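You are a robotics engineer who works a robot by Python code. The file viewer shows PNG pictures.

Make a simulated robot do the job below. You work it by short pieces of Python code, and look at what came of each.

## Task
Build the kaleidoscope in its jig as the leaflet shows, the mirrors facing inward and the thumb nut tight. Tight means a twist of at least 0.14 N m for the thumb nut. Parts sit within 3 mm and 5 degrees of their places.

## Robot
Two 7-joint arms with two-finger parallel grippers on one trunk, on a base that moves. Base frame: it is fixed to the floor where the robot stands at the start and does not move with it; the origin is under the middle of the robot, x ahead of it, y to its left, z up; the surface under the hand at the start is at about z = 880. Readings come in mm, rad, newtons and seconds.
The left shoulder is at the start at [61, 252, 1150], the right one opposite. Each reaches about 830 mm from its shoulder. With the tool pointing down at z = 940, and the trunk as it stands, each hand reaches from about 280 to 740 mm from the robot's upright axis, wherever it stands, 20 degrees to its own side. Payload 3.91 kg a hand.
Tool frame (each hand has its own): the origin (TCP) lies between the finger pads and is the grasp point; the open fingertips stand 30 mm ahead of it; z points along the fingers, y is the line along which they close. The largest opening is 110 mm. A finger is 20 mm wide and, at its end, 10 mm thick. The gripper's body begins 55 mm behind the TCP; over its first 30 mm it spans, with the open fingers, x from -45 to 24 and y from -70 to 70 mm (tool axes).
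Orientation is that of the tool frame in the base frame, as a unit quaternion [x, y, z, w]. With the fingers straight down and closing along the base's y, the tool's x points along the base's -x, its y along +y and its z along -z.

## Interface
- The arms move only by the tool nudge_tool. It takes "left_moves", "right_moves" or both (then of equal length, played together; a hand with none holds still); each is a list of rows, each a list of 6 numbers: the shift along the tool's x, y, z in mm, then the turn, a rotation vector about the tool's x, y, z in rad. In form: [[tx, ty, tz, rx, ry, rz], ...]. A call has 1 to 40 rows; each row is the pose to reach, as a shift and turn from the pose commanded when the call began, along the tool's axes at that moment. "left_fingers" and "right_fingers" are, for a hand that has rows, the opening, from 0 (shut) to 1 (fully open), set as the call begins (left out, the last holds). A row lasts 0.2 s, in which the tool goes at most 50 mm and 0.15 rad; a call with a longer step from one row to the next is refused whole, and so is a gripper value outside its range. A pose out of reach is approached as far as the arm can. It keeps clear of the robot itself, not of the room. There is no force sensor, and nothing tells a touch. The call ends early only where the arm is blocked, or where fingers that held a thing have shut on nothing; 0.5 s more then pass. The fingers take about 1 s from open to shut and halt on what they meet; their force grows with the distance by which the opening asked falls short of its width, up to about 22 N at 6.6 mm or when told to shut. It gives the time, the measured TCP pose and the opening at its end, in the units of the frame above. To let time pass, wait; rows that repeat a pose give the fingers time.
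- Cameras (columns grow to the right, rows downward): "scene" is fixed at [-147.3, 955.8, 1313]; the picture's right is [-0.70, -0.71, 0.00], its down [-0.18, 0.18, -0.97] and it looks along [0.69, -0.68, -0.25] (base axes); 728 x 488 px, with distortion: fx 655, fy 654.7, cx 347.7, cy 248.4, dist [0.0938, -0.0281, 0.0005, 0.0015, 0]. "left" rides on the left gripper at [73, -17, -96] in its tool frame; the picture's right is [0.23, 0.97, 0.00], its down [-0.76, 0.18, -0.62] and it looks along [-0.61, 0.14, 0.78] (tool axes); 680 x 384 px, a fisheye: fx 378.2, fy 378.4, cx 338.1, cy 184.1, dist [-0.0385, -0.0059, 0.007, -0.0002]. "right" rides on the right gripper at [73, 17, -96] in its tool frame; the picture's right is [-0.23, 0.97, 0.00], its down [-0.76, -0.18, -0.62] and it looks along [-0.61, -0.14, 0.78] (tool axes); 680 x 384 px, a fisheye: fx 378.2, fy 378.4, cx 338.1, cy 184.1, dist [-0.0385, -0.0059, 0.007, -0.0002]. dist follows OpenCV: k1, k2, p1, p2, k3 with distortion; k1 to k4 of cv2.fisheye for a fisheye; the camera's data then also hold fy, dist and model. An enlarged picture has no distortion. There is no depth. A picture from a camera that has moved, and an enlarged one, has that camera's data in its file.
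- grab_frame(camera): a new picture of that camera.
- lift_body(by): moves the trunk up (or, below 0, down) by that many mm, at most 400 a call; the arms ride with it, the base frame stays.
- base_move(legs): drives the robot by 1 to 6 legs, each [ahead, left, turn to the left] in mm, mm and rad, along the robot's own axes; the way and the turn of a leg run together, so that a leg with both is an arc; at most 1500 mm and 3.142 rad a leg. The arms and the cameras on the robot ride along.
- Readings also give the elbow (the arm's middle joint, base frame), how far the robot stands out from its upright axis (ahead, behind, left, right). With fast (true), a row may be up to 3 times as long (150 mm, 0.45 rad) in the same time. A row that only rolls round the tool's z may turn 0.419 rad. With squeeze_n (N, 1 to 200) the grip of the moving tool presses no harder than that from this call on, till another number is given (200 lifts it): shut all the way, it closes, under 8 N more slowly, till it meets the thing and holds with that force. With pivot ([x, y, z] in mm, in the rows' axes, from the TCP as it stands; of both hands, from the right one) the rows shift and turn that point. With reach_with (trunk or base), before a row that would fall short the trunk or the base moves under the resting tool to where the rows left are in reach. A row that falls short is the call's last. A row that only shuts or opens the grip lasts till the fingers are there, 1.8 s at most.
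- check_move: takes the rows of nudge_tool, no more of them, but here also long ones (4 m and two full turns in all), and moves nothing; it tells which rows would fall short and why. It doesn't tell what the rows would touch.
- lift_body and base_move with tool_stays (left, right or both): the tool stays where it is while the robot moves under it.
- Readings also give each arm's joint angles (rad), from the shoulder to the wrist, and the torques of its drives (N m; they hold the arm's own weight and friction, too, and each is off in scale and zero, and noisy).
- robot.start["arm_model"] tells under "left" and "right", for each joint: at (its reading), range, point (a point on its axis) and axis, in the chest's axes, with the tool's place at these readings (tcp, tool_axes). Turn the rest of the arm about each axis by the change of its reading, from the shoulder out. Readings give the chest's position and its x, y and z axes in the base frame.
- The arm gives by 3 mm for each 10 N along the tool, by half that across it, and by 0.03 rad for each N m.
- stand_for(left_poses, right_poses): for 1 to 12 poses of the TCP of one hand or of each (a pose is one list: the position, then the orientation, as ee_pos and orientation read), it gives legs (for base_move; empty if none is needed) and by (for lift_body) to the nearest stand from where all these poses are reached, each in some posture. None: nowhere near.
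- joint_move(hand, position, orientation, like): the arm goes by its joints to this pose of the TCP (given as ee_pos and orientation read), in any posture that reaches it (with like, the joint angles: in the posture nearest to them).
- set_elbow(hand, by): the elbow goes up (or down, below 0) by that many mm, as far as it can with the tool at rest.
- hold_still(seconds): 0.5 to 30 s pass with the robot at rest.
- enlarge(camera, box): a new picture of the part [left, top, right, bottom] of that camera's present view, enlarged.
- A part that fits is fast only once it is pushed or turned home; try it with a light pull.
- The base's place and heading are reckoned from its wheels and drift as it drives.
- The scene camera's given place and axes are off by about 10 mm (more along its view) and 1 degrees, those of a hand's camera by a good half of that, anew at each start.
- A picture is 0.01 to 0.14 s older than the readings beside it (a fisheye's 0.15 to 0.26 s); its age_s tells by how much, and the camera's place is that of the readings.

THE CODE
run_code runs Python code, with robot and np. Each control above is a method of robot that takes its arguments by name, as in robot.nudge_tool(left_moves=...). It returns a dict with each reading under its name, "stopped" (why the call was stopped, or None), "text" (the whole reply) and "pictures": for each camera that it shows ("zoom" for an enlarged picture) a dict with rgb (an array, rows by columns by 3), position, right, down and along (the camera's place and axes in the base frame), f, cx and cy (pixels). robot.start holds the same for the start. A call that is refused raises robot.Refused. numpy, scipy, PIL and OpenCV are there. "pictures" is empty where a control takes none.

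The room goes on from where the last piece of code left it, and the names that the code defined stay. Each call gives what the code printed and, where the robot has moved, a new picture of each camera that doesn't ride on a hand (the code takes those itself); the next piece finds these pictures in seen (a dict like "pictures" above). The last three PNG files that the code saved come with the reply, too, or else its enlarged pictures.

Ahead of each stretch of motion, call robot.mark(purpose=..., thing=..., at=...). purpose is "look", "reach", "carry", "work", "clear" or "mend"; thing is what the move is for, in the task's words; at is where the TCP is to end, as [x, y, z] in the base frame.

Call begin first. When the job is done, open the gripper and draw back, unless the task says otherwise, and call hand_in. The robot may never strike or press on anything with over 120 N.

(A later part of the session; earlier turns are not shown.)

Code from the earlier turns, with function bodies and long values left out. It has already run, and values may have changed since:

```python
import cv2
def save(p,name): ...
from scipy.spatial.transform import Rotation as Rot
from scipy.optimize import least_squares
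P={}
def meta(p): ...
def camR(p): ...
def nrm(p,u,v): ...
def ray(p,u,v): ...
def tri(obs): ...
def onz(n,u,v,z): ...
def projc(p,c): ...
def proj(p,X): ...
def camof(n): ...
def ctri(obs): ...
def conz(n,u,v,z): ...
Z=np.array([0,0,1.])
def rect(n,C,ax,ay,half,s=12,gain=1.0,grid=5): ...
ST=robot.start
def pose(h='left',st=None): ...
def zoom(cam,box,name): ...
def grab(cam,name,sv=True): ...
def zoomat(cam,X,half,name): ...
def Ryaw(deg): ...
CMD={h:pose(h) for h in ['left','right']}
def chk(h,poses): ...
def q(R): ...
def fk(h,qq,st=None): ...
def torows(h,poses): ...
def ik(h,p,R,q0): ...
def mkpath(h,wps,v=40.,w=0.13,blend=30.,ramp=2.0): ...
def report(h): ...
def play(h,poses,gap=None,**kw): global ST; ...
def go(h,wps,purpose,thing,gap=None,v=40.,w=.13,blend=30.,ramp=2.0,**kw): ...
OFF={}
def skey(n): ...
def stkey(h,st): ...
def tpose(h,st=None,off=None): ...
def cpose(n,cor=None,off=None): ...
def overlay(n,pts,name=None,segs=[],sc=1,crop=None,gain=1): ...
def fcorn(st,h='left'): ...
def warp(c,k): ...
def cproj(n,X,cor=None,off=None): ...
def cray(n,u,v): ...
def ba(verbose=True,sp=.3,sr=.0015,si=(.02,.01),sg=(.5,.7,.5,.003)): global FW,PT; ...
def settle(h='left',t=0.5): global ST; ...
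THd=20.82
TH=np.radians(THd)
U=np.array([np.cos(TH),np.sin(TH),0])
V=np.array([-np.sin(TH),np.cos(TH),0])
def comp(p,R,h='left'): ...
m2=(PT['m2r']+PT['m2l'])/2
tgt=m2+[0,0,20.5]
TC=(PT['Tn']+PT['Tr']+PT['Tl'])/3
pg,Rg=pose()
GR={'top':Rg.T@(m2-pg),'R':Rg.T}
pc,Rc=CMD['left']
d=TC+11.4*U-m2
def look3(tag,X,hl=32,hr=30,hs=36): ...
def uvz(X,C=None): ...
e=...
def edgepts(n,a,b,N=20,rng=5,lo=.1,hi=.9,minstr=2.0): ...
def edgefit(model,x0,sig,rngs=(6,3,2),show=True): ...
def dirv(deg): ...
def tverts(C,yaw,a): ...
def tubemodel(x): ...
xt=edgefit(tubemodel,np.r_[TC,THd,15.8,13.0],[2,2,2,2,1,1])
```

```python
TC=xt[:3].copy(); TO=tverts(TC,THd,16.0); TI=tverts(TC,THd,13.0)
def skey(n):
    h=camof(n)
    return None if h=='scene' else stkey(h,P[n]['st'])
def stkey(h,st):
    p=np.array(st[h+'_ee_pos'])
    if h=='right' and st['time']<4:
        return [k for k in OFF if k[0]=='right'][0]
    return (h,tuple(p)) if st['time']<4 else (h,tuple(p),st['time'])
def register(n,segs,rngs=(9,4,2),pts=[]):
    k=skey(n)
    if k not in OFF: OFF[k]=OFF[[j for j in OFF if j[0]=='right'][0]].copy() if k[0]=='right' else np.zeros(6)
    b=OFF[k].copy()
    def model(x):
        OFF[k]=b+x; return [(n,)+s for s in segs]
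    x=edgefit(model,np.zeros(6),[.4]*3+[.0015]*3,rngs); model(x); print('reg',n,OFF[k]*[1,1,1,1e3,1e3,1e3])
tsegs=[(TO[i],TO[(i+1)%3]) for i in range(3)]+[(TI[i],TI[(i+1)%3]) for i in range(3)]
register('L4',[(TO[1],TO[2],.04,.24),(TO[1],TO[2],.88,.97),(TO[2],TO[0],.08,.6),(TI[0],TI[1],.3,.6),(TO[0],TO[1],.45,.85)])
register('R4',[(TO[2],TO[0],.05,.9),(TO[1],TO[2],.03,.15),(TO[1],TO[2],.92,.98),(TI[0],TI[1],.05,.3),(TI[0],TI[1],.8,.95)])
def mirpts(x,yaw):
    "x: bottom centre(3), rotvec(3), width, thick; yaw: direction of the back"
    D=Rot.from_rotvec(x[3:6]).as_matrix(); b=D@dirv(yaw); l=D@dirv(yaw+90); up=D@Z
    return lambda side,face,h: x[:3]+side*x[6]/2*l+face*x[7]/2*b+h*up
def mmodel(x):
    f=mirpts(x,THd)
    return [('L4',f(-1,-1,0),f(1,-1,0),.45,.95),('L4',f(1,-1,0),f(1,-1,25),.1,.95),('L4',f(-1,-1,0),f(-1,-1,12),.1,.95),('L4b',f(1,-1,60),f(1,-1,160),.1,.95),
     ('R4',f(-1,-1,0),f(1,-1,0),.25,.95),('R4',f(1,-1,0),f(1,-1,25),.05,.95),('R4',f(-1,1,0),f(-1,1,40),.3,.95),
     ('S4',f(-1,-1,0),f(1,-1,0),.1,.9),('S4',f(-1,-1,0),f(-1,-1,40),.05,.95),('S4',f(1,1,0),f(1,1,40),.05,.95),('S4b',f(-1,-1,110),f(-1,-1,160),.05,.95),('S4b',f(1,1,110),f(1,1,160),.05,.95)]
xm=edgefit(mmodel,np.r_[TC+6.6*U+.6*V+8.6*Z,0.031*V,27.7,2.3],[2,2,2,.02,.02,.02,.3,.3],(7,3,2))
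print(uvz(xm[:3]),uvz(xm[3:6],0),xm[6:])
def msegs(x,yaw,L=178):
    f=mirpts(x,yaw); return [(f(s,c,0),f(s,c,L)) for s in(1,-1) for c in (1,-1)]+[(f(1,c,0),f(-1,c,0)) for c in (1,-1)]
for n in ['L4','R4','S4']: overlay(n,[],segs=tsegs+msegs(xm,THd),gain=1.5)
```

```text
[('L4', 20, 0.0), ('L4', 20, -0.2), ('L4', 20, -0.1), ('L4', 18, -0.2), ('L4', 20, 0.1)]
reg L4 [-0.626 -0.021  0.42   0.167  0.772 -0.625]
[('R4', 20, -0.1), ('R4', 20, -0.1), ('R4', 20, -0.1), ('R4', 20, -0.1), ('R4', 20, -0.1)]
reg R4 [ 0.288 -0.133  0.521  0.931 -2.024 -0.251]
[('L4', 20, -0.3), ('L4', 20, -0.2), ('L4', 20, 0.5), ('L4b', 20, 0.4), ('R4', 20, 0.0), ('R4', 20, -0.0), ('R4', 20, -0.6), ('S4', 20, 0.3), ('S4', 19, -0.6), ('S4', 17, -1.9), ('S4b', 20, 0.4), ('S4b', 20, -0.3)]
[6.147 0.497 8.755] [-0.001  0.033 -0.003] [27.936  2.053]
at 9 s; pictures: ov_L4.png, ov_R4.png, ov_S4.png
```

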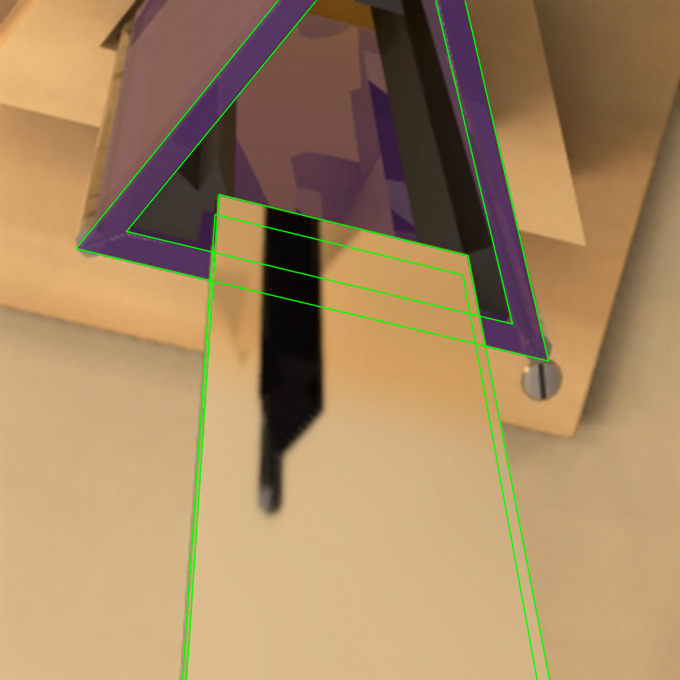

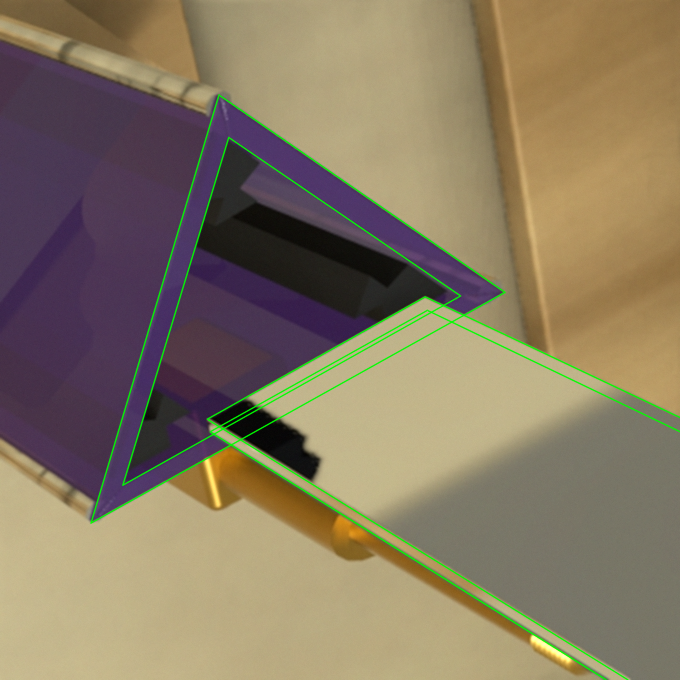

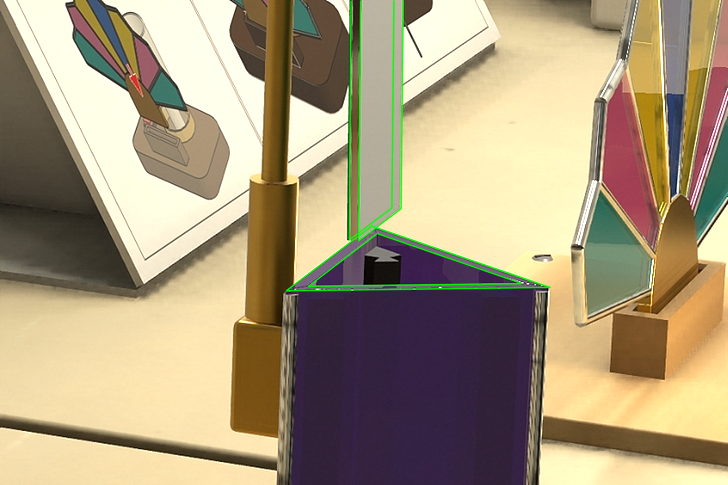

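```python
def corr(B,Bt,rv=np.zeros(3),h='left'):
    "new command so that held point B goes to Bt, turned by rv about it"
    pc,Rc=CMD[h]; p,_=pose(h); D=Rot.from_rotvec(rv).as_matrix()
    return pc+(Bt+D@(p-B)-p), D@Rc
Bt=TC+11.3*U+1.0*Z
go('left',[corr(xm[:3],Bt,-xm[3:6])],'carry','mirror',v=8,ramp=1)
settle()
def fitfar(tag,x0):
    L,Rr,S='L'+tag,'R'+tag,'S'+tag
    look3(tag,TC+8*U+[0,0,5]); zoom('scene',[330,130,540,290],S+'b'); zoom('left',[300,0,440,140],L+'b')
    register(L,[(TO[1],TO[2],.04,.22),(TO[1],TO[2],.88,.97),(TO[2],TO[0],.08,.5),(TI[0],TI[1],.45,.7),(TO[0],TO[1],.55,.85)])
    register(Rr,[(TO[2],TO[0],.05,.9),(TO[1],TO[2],.03,.12),(TO[1],TO[2],.92,.98),(TI[0],TI[1],.05,.3),(TI[0],TI[1],.8,.95)])
    def mmodel(x):
        f=mirpts(x,THd)
        return [(L,f(-1,-1,0),f(1,-1,0),.05,.95),(L,f(1,-1,0),f(1,-1,25),.1,.95),(L,f(-1,-1,0),f(-1,-1,12),.1,.95),(L+'b',f(1,-1,60),f(1,-1,160),.1,.95),
         (Rr,f(-1,-1,0),f(1,-1,0),.25,.95),(Rr,f(1,-1,0),f(1,-1,25),.05,.95),(Rr,f(-1,1,0),f(-1,1,40),.3,.95),
         (S,f(-1,-1,0),f(1,-1,0),.1,.9),(S,f(-1,-1,0),f(-1,-1,40),.05,.95),(S,f(1,1,0),f(1,1,40),.05,.95),(S+'b',f(-1,-1,110),f(-1,-1,160),.05,.95),(S+'b',f(1,1,110),f(1,1,160),.05,.95)]
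    xm=edgefit(mmodel,x0,[2,2,2,.02,.02,.02,.1,.05],(9,3,2))
    print(uvz(xm[:3]),uvz(xm[3:6],0),xm[6:])
    for n in [L,Rr,S]: overlay(n,[],segs=tsegs+msegs(xm,THd),gain=1.5)
    return xm
xm=fitfar('5',np.r_[Bt,0,0,0,27.9,2.25])
```

```text
t 10.2 stopped None pos [ 428.3  240.  1257.7] err [0.11  0.247 1.83 ] rot err [0.003 0.001 0.002] gap 27.2
  q [0.026, 2.492, 0.906, 1.693, -0.757, 1.66, -2.0] tau [11.16, 4.3, 4.87, -5.55, 0.02, 0.01, -0.02] chest [42.7, 0.8, 1157.7] base [-4.0, 0.2, 0.004]
t 10.7 stopped None pos [ 428.2  240.2 1258. ] err [0.01  0.447 2.13 ] rot err [0.003 0.003 0.002] gap 27.2
  q [0.026, 2.492, 0.906, 1.691, -0.757, 1.66, -2.002] tau [10.66, 4.32, 4.98, -5.4, 0.01, -0.07, 0.04] chest [42.6, 0.9, 1157.7] base [-4.0, 0.2, 0.004]
[('L5', 20, 0.0), ('L5', 20, -0.1), ('L5', 20, -0.0), ('L5', 20, -0.2), ('L5', 20, 0.1)]
reg L5 [ 0.443  0.073 -0.111  0.404 -0.62  -1.914]
[('R5', 20, -0.0), ('R5', 20, -0.1), ('R5', 20, 0.0), ('R5', 20, 0.0), ('R5', 20, -0.0)]
reg R5 [ 0.369  0.35   0.077  0.911 -2.088 -0.208]
[('L5', 19, -0.2), ('L5', 18, -0.0), ('L5', 20, 0.6), ('L5b', 17, 0.1), ('R5', 19, -0.3), ('R5', 19, -0.0), ('R5', 20, -0.4), ('S5', 20, 0.4), ('S5', 20, -0.1), ('S5', 19, -1.6), ('S5b', 20, -0.8), ('S5b', 20, 0.4)]
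[11.189  0.235  2.116] [0.    0.001 0.006] [27.841  2.055]
at 11 s; pictures: scene, ov_L5.png, ov_R5.png, ov_S5.png
```

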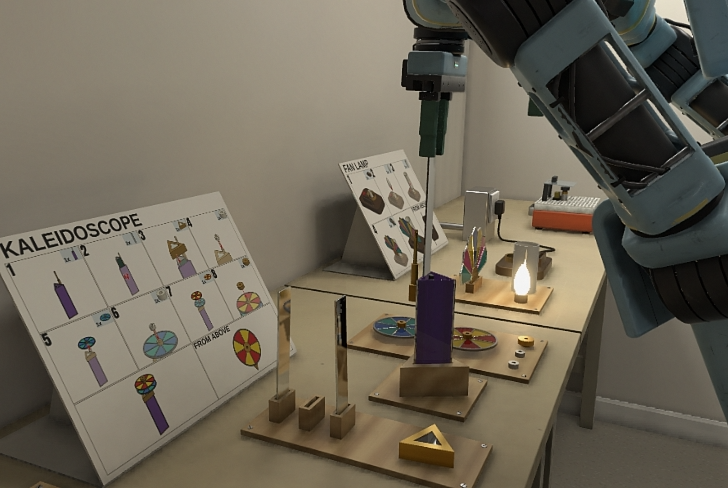

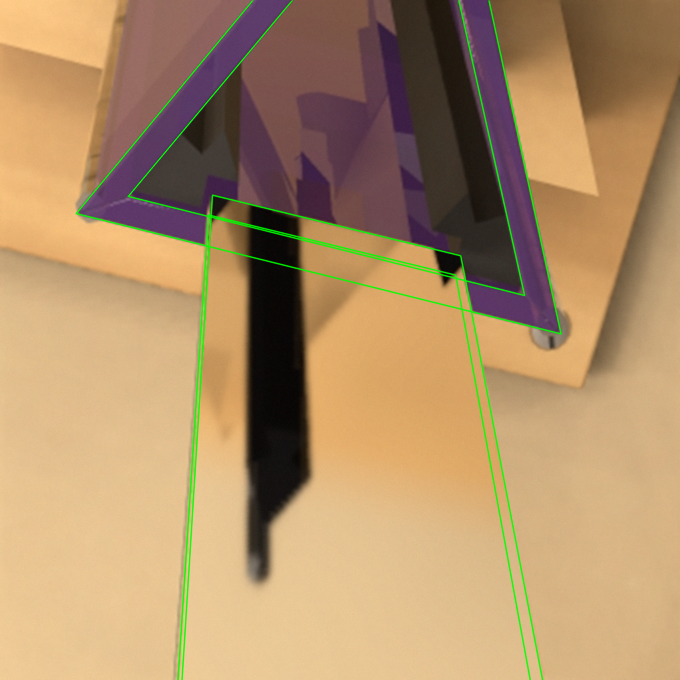

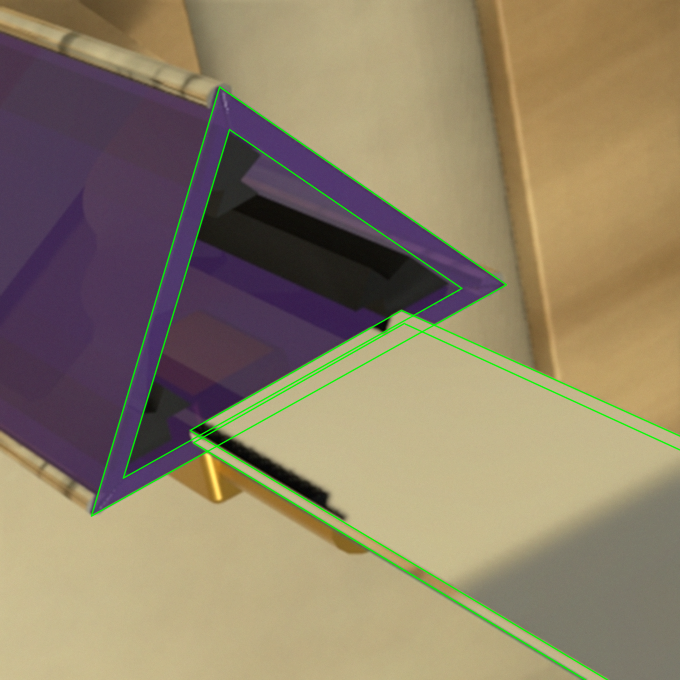

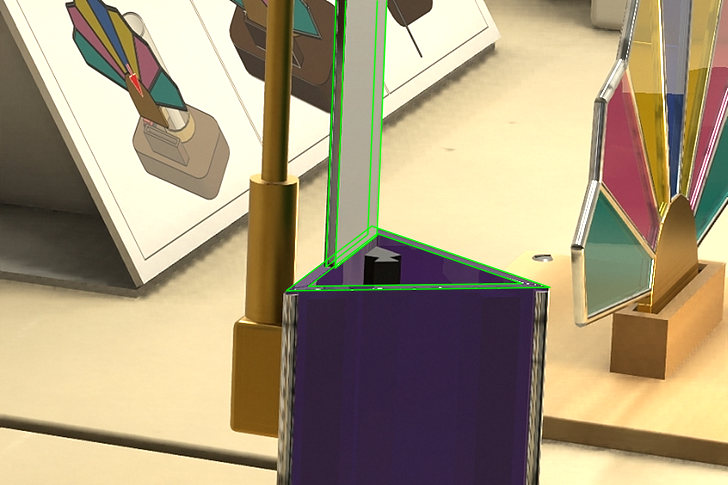

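```python
Bt=TC+11.25*U-0.1*V-6.0*Z
go('left',[corr(xm[:3],Bt,-0.5*xm[3:6]*[0,0,1])],'carry','mirror',v=4,ramp=1)
settle()
xm=fitfar('6',np.r_[Bt,0,0,0,27.9,2.25])
```

```text
t 11.6 stopped None pos [ 428.6  240.9 1249.6] err [0.237 1.441 1.846] rot err [0.003 0.003 0.005] gap 27.2
  q [0.021, 2.484, 0.899, 1.716, -0.766, 1.641, -1.995] tau [11.02, 4.31, 4.99, -5.27, -0.03, -0.08, 0.04] chest [42.6, 0.9, 1157.7] base [-4.0, 0.2, 0.004]
t 12.1 stopped None pos [ 428.6  240.9 1250. ] err [0.237 1.441 2.246] rot err [0.003 0.003 0.005] gap 27.2
  q [0.021, 2.484, 0.899, 1.716, -0.766, 1.641, -1.995] tau [10.99, 4.61, 5.11, -5.43, -0.01, -0.04, 0.04] chest [42.6, 0.9, 1157.7] base [-4.0, 0.2, 0.004]
[('L6', 20, 0.0), ('L6', 20, -0.1), ('L6', 20, -0.1), ('L6', 20, -0.2), ('L6', 20, 0.0)]
reg L6 [-0.478  0.401  0.968  1.815  0.632 -0.623]
[('R6', 20, -0.1), ('R6', 20, -0.1), ('R6', 20, -0.0), ('R6', 20, -0.0), ('R6', 20, -0.1)]
reg R6 [ 0.358  0.231  0.118  0.786 -2.058 -0.391]
[('L6', 19, -0.1), ('L6', 19, 0.1), ('L6', 20, 0.7), ('L6b', 17, 0.2), ('R6', 18, -0.2), ('R6', 18, -0.2), ('R6', 19, -0.6), ('S6', 6, 1.3), ('S6', 19, 0.0), ('S6', 17, -1.0), ('S6b', 20, -0.6), ('S6b', 20, 0.5)]
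[11.524  0.493 -6.749] [0.003 0.002 0.002] [27.868  2.08 ]
at 12 s; pictures: scene, ov_L6.png, ov_R6.png, ov_S6.png
```

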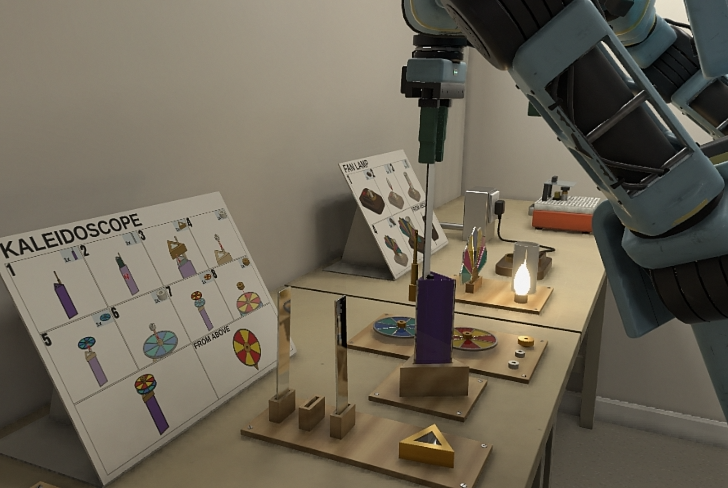

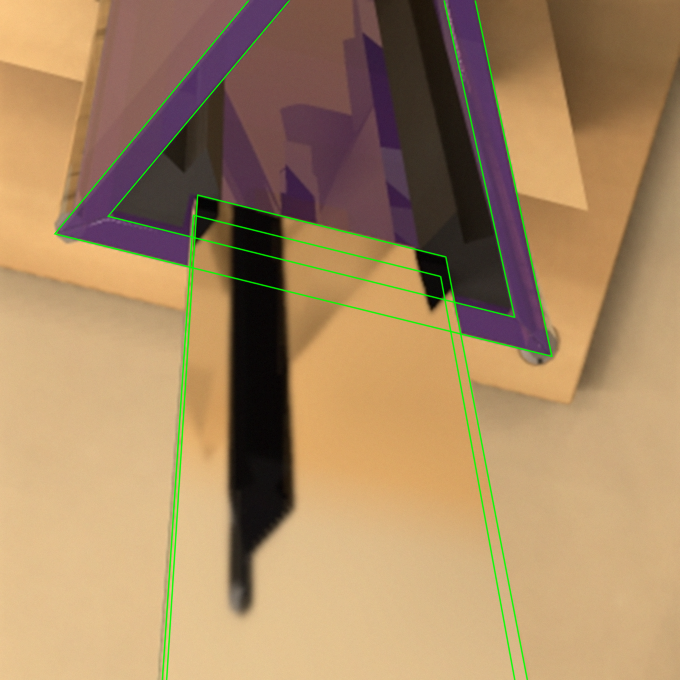

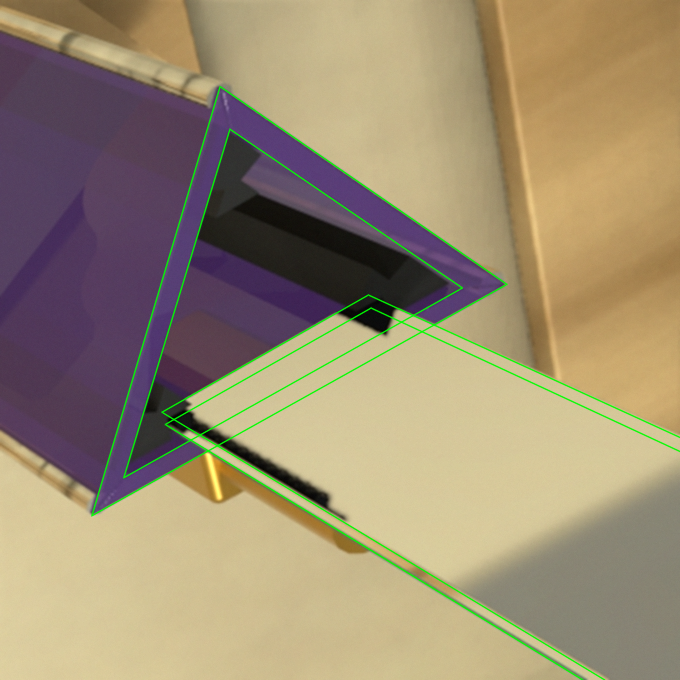

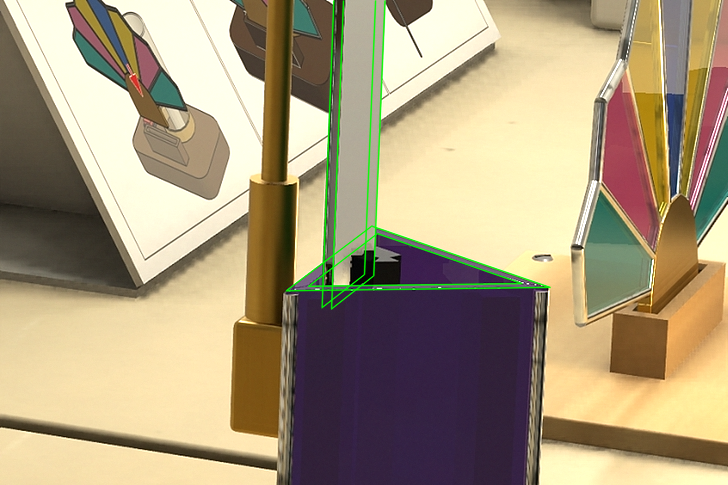

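```python
pc,Rc=CMD['left']
go('left',[(np.r_[pc[:2]+[0.2,0.1],1089.2],Rc)],'work','mirror',v=16,ramp=2)
settle()
look3('7',TC+8*U+[0,0,5],hl=85)
```

```text
t 14.8 stopped None pos [ 428.   240.5 1089.2] err [-0.563  0.941  0.   ] rot err [ 0.001  0.    -0.003] gap 27.2
  q [-0.187, 2.375, 0.822, 2.04, -1.033, 1.311, -1.824] tau [12.21, 4.46, 5.95, -3.92, -0.06, -0.1, 0.07] chest [42.4, 0.9, 1158.2] base [-4.0, 0.2, 0.004]
t 15.3 stopped None pos [ 427.9  240.5 1089.6] err [-0.663  0.941  0.4  ] rot err [ 0.001  0.    -0.003] gap 27.2
  q [-0.187, 2.375, 0.822, 2.04, -1.031, 1.312, -1.824] tau [12.28, 4.65, 6.03, -4.29, 0.0, -0.05, 0.03] chest [42.5, 0.9, 1158.2] base [-4.0, 0.2, 0.004]
at 15 s; pictures: scene, L7.png, R7.png, S7.png
```

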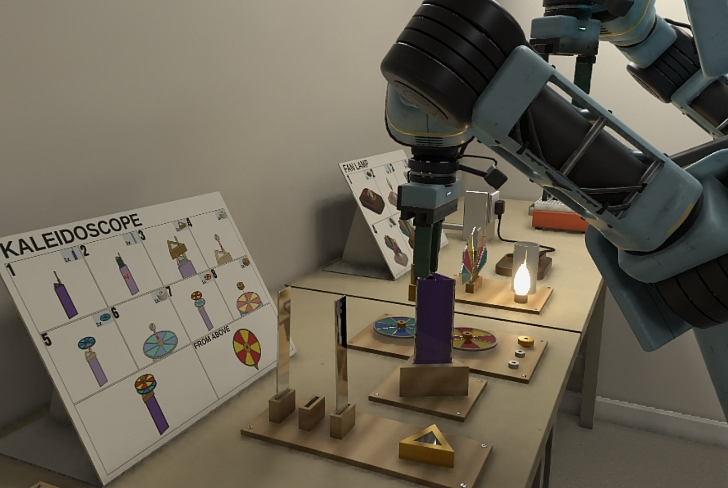

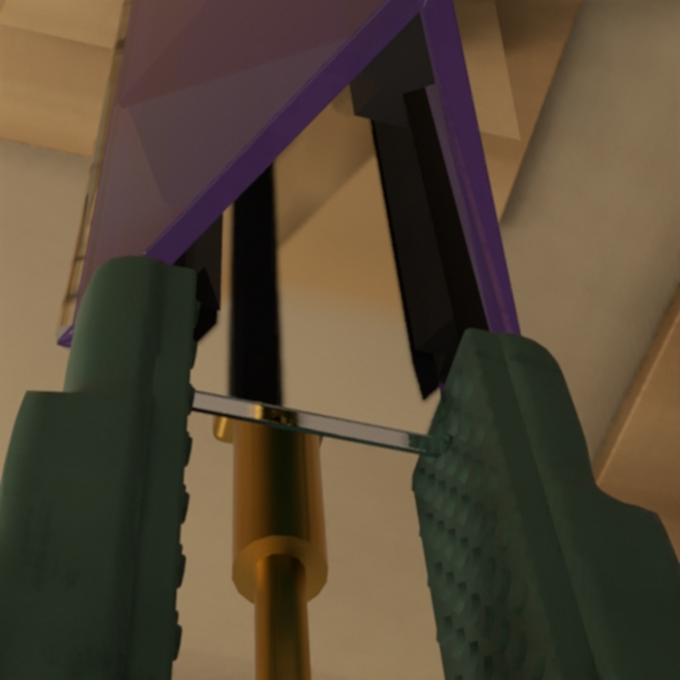

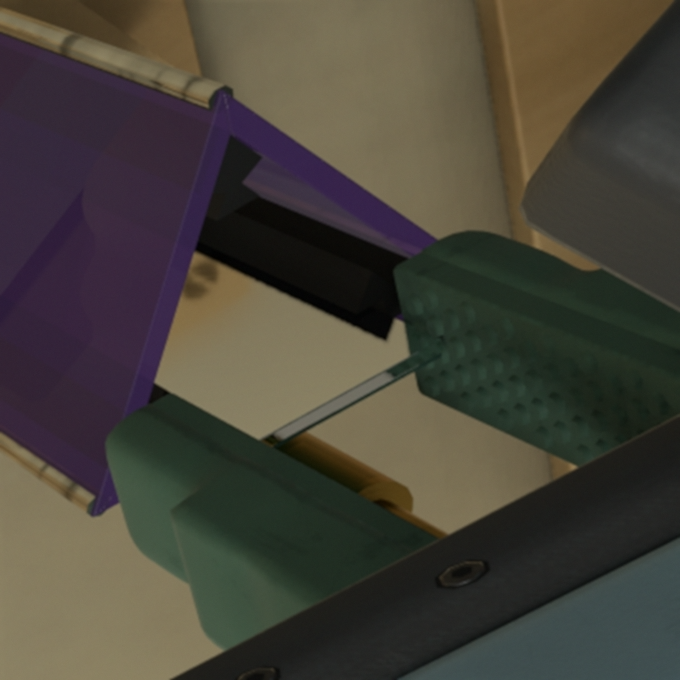

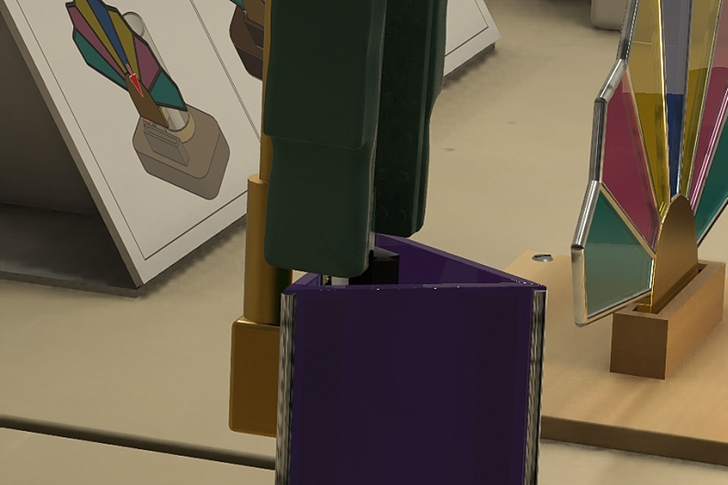

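```python
zoom('scene',[255,280,375,360],'S7a'); zoom('scene',[255,345,375,425],'S7b')
RK={}
for nm in ['m1','m2','m3']:
    top=(PT[nm+'r']+PT[nm+'l'])/2
    for lean in [-.033,0,.033]:
        x=np.r_[top-177.8*Z-177.8*lean*U,lean*V,27.9,2.25]
        f=mirpts(x,THd); print(nm,lean,cproj('S_mir',f(1,1,35)),cproj('S_mir',f(-1,-1,35)))
overlay('S_mir',[],segs=sum([msegs(np.r_[(PT[nm+'r']+PT[nm+'l'])/2-177.8*Z-177.8*.033*U,.033*V,27.9,2.25],THd) for nm in ['m1','m2','m3']],[]),sc=3,crop=(180,270,480,480));
```

```text
m1 -0.033 [[379.644 378.481]] [[412.907 352.736]]
m1 0 [[389.516 380.868]] [[422.586 354.843]]
m1 0.033 [[399.436 383.348]] [[432.306 357.039]]
m2 -0.033 [[287.882 356.911]] [[322.922 332.295]]
m2 0 [[297.328 359.196]] [[332.192 334.311]]
m2 0.033 [[306.82  361.572]] [[341.501 336.414]]
m3 -0.033 [[219.608 340.651]] [[255.897 316.866]]
m3 0 [[228.742 342.861]] [[264.868 318.815]]
m3 0.033 [[237.921 345.161]] [[273.877 320.85 ]]
at 15 s; pictures: S7a.png, S7b.png, ov_S_mir.png
```

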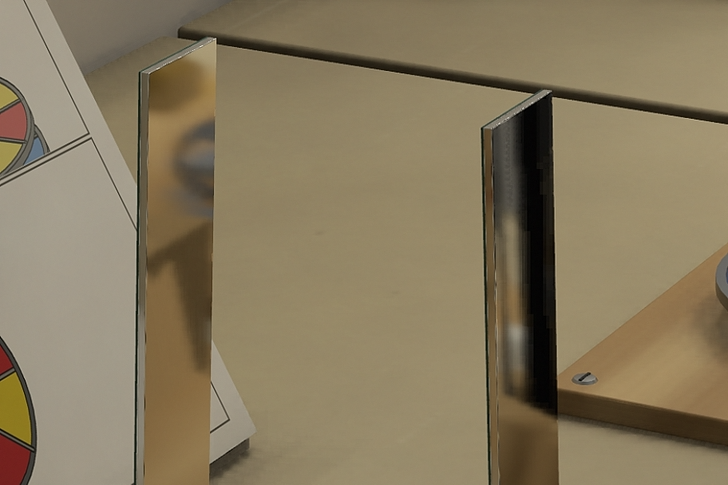

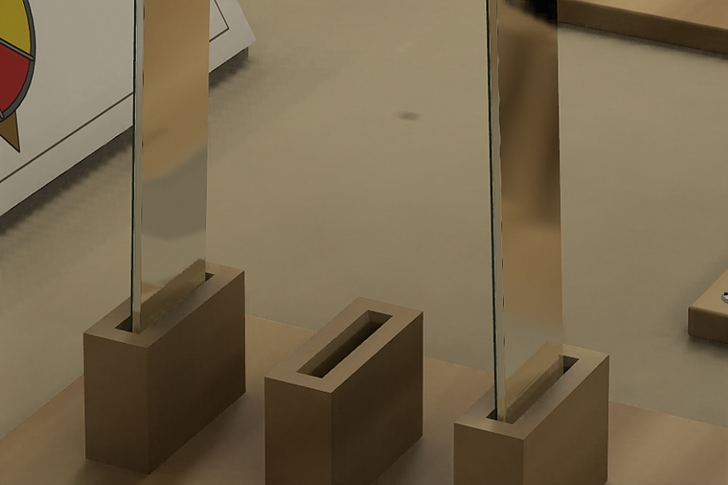

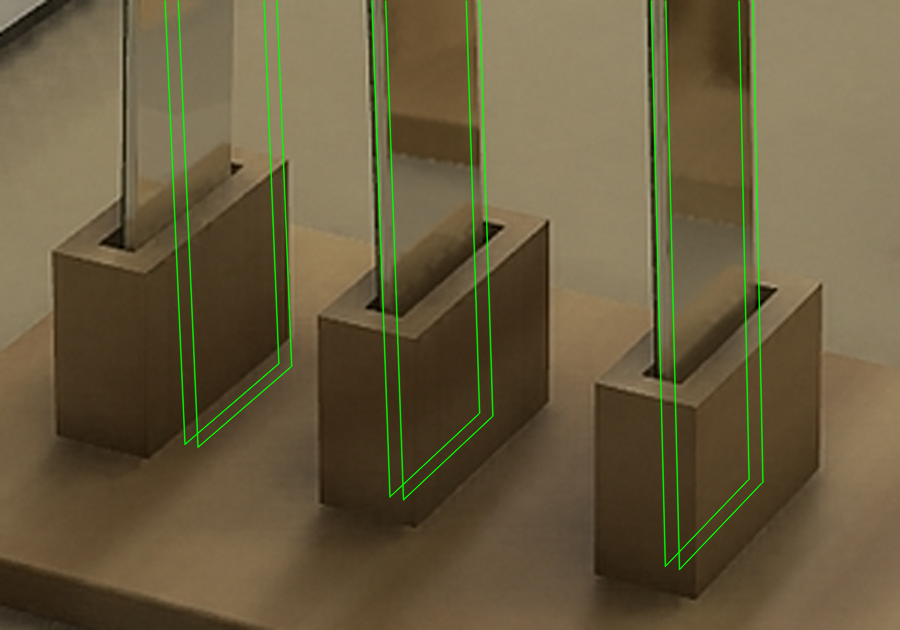

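```python
pc,Rc=CMD['left']
robot.mark(purpose='clear',thing='mirror',at=[float(x) for x in pc])
play('left',[CMD['left']],gap=35)
s1=(PT['m1r']+PT['m1l'])/2-5.1*U; s3=(PT['m3r']+PT['m3l'])/2+5.1*U
tgt=s1+[0,0,20.7]; eb=np.array([0.4,-0.6,0.3])
go('left',[(pc+[0,0,80]-8*U,Ryaw(THd)),(tgt+eb+[0,0,60],Ryaw(THd+90)),(tgt+eb,Ryaw(THd+90))],'reach','mirror',blend=[18,35],w=.145)
settle()
e=pose()[0]-tgt; print('off',e@U,e@V,e[2])
zoomat('scene',s1,40,'S8a'); zoomat('right',TC+8*U+[0,0,5],30,'R8'); zoomat('scene',TC+8*U+[0,0,5],36,'S8');
```

```text
t 15.9 stopped None pos [ 427.9  240.5 1089.5] err [-0.663  0.941  0.3  ] rot err [ 0.001  0.    -0.005] gap 35.2
  q [-0.187, 2.375, 0.822, 2.04, -1.031, 1.312, -1.824] tau [11.87, 4.62, 5.73, -3.92, 0.0, -0.05, 0.04] chest [42.5, 0.9, 1158.2] base [-4.0, 0.2, 0.004]
t 19.5 stopped None pos [ 413.5  418.6 1087.8] err [0.413 2.288 1.003] rot err [-0.004  0.001  0.004] gap 35.2
  q [0.182, 2.061, 0.349, 1.946, -1.107, 1.445, -0.709] tau [8.3, 10.98, 6.46, -2.93, -0.02, -0.14, 0.07] chest [42.9, -0.1, 1159.4] base [-4.0, 0.2, 0.004]
t 20.0 stopped None pos [ 413.4  418.5 1087.7] err [0.313 2.188 0.903] rot err [-0.004  0.001  0.002] gap 35.2
  q [0.18, 2.061, 0.349, 1.946, -1.108, 1.445, -0.71] tau [9.28, 11.51, 6.57, -3.33, 0.02, -0.03, 0.0] chest [42.9, -0.2, 1159.4] base [-4.0, 0.2, 0.004]
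off 1.2308059213283227 1.2309393219826974 1.2028302268395237
at 20 s; pictures: scene, S8a.png, R8.png, S8.png
```

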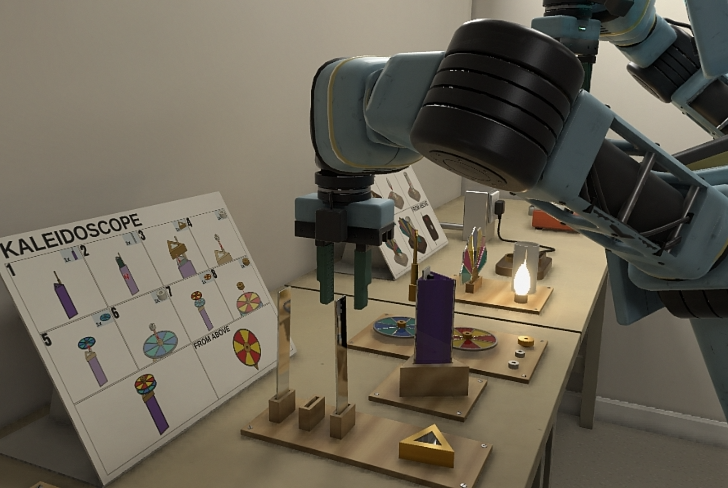

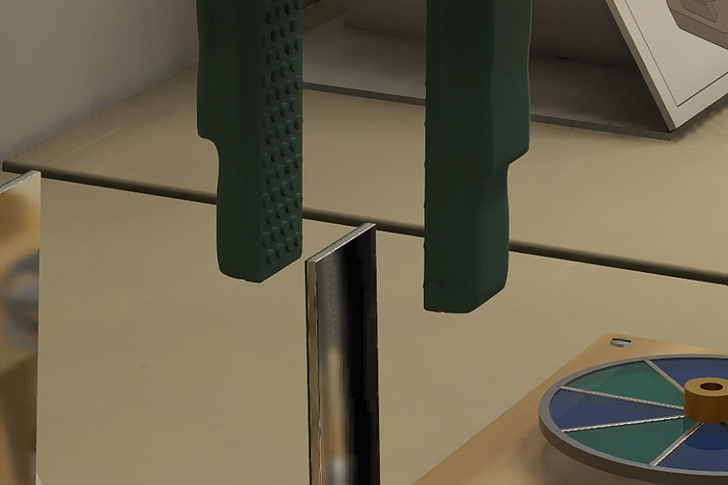

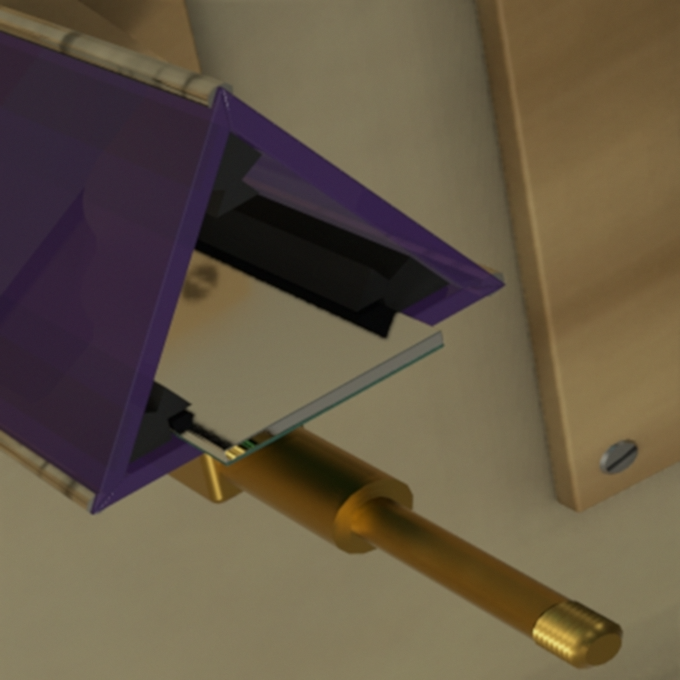

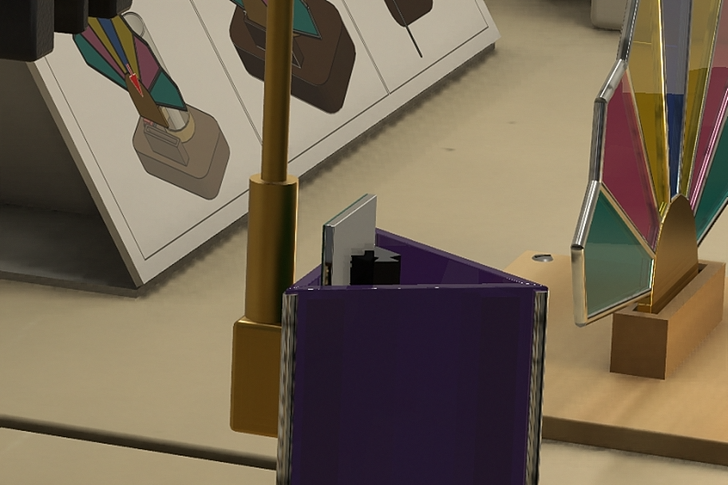

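```python
register('R8',[(TO[2],TO[0],.05,.9),(TO[1],TO[2],.03,.2),(TO[1],TO[2],.87,.98),(TI[0],TI[1],.05,.3),(TI[0],TI[1],.8,.95)])
print('seated top',uvz(ctri([('R8',225,456),('S8',371,194)])[0]),uvz(ctri([('R8',442,338),('S8',328,225)])[0]))
pc,Rc=CMD['left']
robot.mark(purpose='reach',thing='mirror',at=[float(x) for x in tgt])
play('left',[(pc-0.6*U-1.0*V-1.2*Z,Rc)],gap=0,squeeze_n=22)
if ST['left_finger_gap']>4: settle(t=0.7)
pg,Rg=pose(); print('off',uvz(pg,tgt))
zoomat('scene',s1,40,'S9a'); zoom('scene',[255,345,375,425],'S9b');
```

```text
[('R8', 20, -0.0), ('R8', 20, -0.1), ('R8', 20, -0.1), ('R8', 20, -0.0), ('R8', 20, -0.0)]
reg R8 [ 0.41   0.144  0.134  0.65  -2.588  0.881]
seated top [ 11.662 -13.562  11.015] [11.836 14.167 11.09 ]
t 20.7 stopped None pos [ 413.7  416.5 1086.5] err [0.818 1.336 0.903] rot err [-0.004  0.001  0.002] gap 1.3
  q [0.175, 2.065, 0.349, 1.946, -1.108, 1.44, -0.709] tau [8.65, 11.29, 6.74, -3.28, 0.01, -0.09, 0.05] chest [43.0, -0.2, 1159.4] base [-4.0, 0.2, 0.004]
off [ 0.8   -0.745  0.003]
at 21 s; pictures: scene, S9a.png, S9b.png
```

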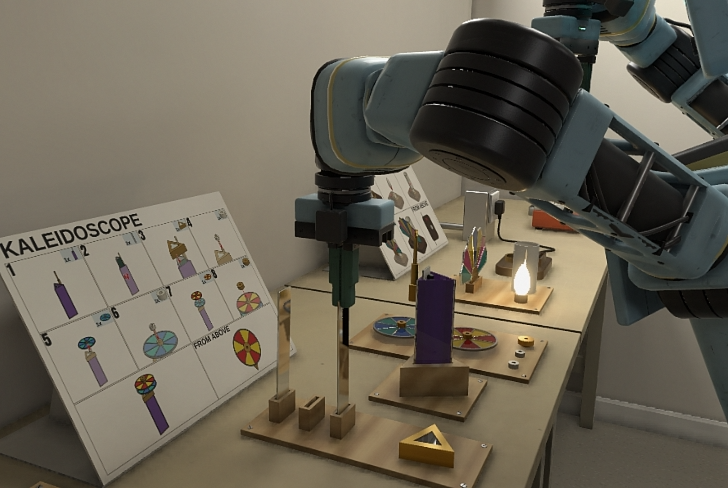

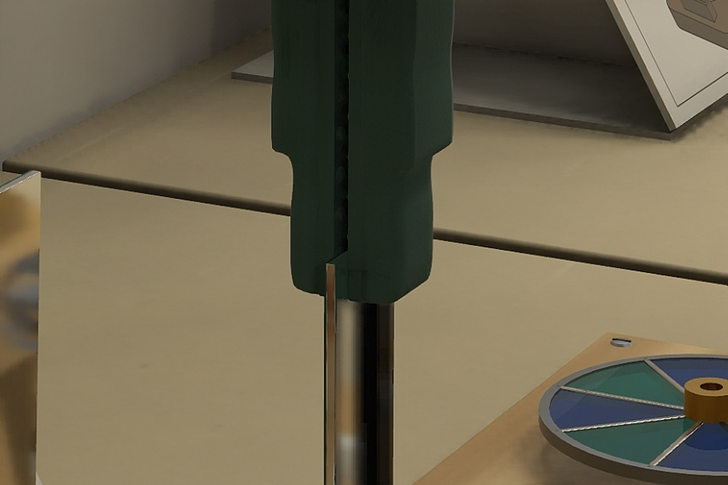

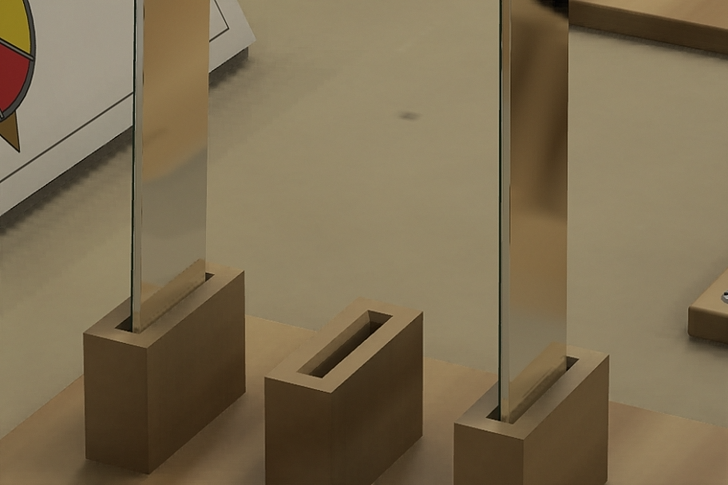

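```python
Bin=Rg.T@(s1-177.8*Z-pg); print(Bin)
Bin[1]=0
yw=THd+120; Rt=Ryaw(yw+90); nb=dirv(yw)
Bt=TC+11.35*nb+3.5*Z; e=Bt-Rt@Bin+[0,-0.8,0]
pc,Rc=CMD['left']
go('left',[(pc+[0,0,70],Rc),(e+50*dirv(yw-15)+[0,0,18],Ryaw(yw+75)),(e+[0,0,14],Rt),(e,Rt)],'carry','mirror',blend=[28,25,12],v=30,w=.13)
settle()
look3('10',TC+6*nb+[0,0,5])
```

```text
[ -1.524   0.37  198.5  ]
t 25.4 stopped None pos [ 408.6  245.1 1260.3] err [-0.567  0.734  0.649] rot err [-0.001 -0.003  0.002] gap 1.3
  q [0.091, 2.473, 0.855, 1.733, -0.702, 1.66, 1.648] tau [9.56, 5.46, 4.95, -5.13, 0.05, -0.1, 0.04] chest [43.0, 0.0, 1159.0] base [-4.0, 0.2, 0.004]
t 25.9 stopped None pos [ 408.6  244.9 1260.2] err [-0.567  0.534  0.549] rot err [0.    0.    0.002] gap 1.3
  q [0.091, 2.473, 0.853, 1.733, -0.702, 1.66, 1.646] tau [10.54, 5.42, 4.98, -5.5, -0.01, -0.03, 0.0] chest [43.0, -0.2, 1159.0] base [-4.0, 0.2, 0.004]
at 26 s; pictures: scene, L10.png, R10.png, S10.png
```

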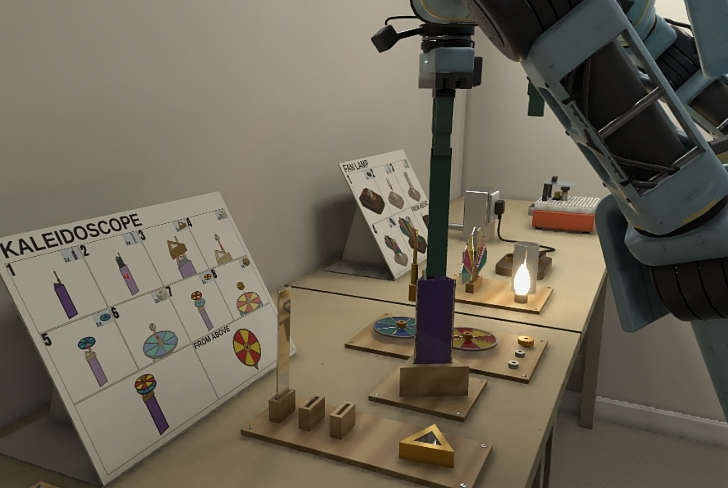

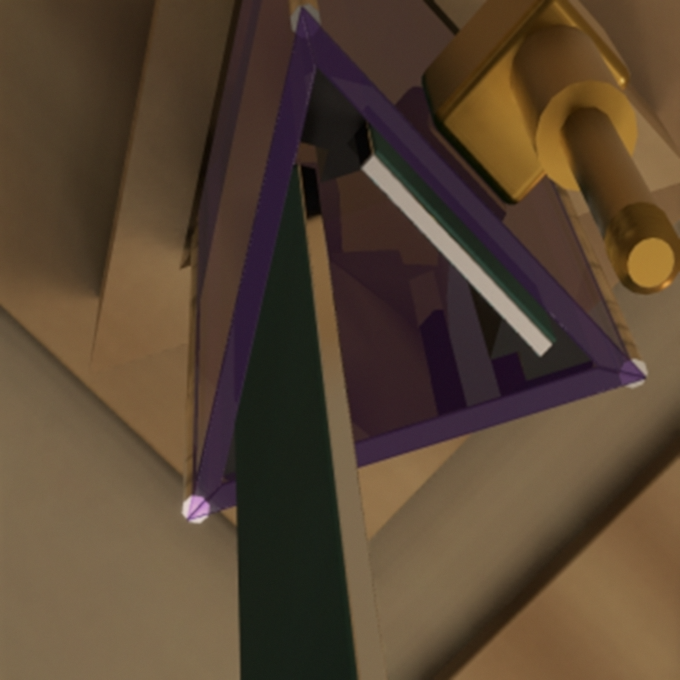

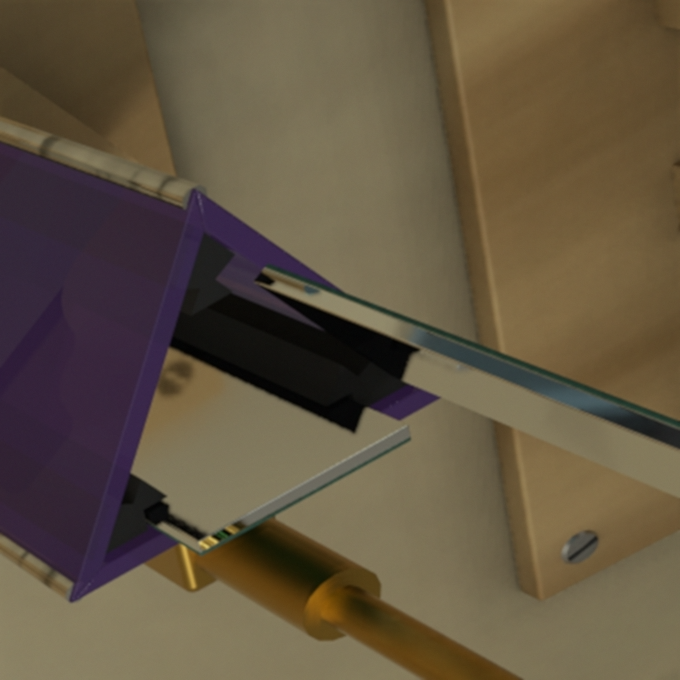

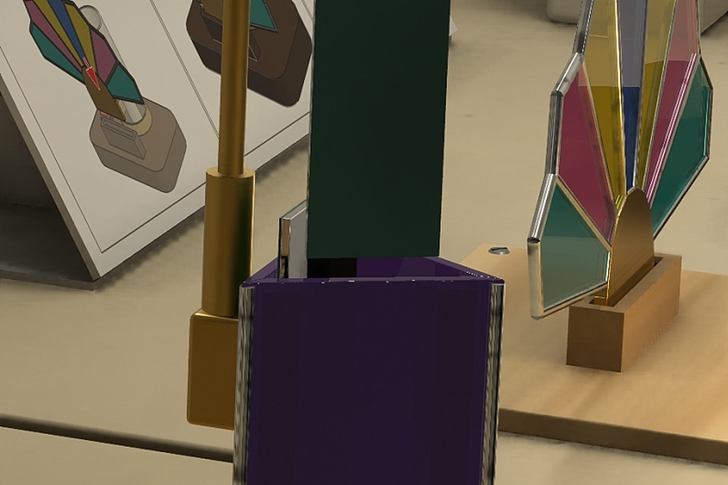

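```python
def regscene(n,segs,rngs=(5,3,2)):
    p=P[n]; c=(p['cx'],p['cy'])
    def model(x):
        p['cx'],p['cy']=c[0]+x[0],c[1]+x[1]; return [(n,)+s for s in segs]
    x=edgefit(model,np.zeros(2),[3,3],rngs); model(x); print('reg',n,x); return x
POST=np.r_[(PT['tip'][:2]+PT['sh'][:2])/2,0]
def cyl_edges(n,C,r,z0,z1):
    o,_=cpose(n); d=np.r_[C[:2]-o[:2],0]; d/=np.linalg.norm(d); s=np.array([-d[1],d[0],0])
    return [(np.r_[C[:2],z0]+k*r*s,np.r_[C[:2],z1]+k*r*s,.05,.95) for k in (1,-1)]
def postmodel(x):
    m=[]
    for n,z0,z1 in [('S_post',1078,1110),('S4',1080,1110),('L_tube',1082,1110),('R_mouth',1082,1110),('R8',1082,1108)]:
        m+=[(n,)+s for s in cyl_edges(n,x,x[2],z0,z1)]
    return m
xp=edgefit(postmodel,np.r_[POST[:2],2.7],[1,1,1]); POST=np.r_[xp[:2],0]; print('post',xp,uvz(POST))
def Ssegs(n): return cyl_edges(n,POST,xp[2],1080,1110)+[(TO[0],TO[1],.05,.25)]
def fitleft(tag,x0,new=True):
    L,Rr,S='L'+tag,'R'+tag,'S'+tag
    if new: look3(tag,TC+6*nb+[0,0,5])
    zoom('scene',[330,130,540,290],S+'b'); zoom('left',[300,0,440,140],L+'b')
    register(L,[(TO[1],TO[2],.08,.3),(TO[1],TO[2],.75,.95),(TO[2],TO[0],.1,.9),(TO[0],TO[1],.45,.9),(TI[0],TI[1],.4,.7)],(12,5,2))
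    register(Rr,[(TO[2],TO[0],.65,.9),(TO[1],TO[2],.03,.2),(TO[1],TO[2],.82,.88),(TI[0],TI[1],.05,.3),(TI[0],TI[1],.8,.95)])
    regscene(S,Ssegs(S))
    def mmodel(x):
        f=mirpts(x,yw)
        return [(L,f(-1,1,0),f(-1,1,50),.25,.95),(L,f(1,1,0),f(1,1,40),.25,.95),(L,f(-1,-1,0),f(-1,-1,50),.3,.8),(L+'b',f(-1,1,60),f(-1,1,160),.1,.95),(L+'b',f(1,1,60),f(1,1,120),.1,.95),
         (Rr,f(1,1,0),f(1,1,45),.3,.95),(Rr,f(-1,-1,0),f(-1,-1,35),.4,.95),
         (S,f(-1,1,0),f(1,1,0),.4,.9),(S,f(1,1,0),f(1,1,45),.25,.95),(S,f(-1,1,0),f(-1,1,45),.25,.95),(S+'b',f(-1,1,110),f(-1,1,160),.05,.95),(S+'b',f(1,1,110),f(1,1,160),.05,.95)]
    xm=edgefit(mmodel,x0,[2,2,2,.02,.02,.02,.1,.05],(9,3,2))
    d=xm[:3]-TC; print('out',d@nb,'side',d@dirv(yw+90),'z',d[2],xm[3:6],xm[6:])
    for n in [L,Rr,S]: overlay(n,[],segs=tsegs+msegs(xm,yw),gain=1.5)
    return xm
p,R=pose()
xm=fitleft('10',np.r_[p+R@Bin,0,0,0,27.9,2.25],False)
```

```text
[('S_post', 19, 0.0), ('S_post', 20, -0.2), ('S4', 20, -0.1), ('S4', 20, -0.3), ('L_tube', 20, 1.1), ('L_tube', 20, 0.7), ('R_mouth', 20, -0.3), ('R_mouth', 20, -0.5), ('R8', 20, -0.0), ('R8', 20, 0.2)]
post [444.079 247.333   2.749] [   29.047     0.208 -1057.652]
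[('L10', 19, -0.0), ('L10', 18, 0.1), ('L10', 19, -0.1), ('L10', 1, 1.3), ('L10', 20, -0.1)]
reg L10 [-1.115  0.746  0.9    0.504  0.782 -0.603]
[('R10', 20, -0.0), ('R10', 20, -0.1), ('R10', 19, 0.1), ('R10', 20, -0.1), ('R10', 20, 0.1)]
reg R10 [ 0.326  0.143  0.144  0.715 -2.747  0.27 ]
[('S10', 20, -0.1), ('S10', 20, -0.1), ('S10', 20, 0.0)]
reg S10 [-0.3    0.002]
[('L10', 20, 0.1), ('L10', 0, None), ('L10', 1, -0.2), ('L10b', 20, -0.1), ('L10b', 0, None), ('R10', 20, 0.3), ('R10', 20, 0.1), ('S10', 20, -0.0), ('S10', 20, 0.1), ('S10', 20, -0.5), ('S10b', 20, 0.1), ('S10b', 20, -0.1)]
out 12.062818357267037 side -0.04368739764992071 z 4.458772062534763 [-0.002  0.005  0.013] [28.202  2.295]
at 26 s; pictures: ov_L10.png, ov_R10.png, ov_S10.png
```

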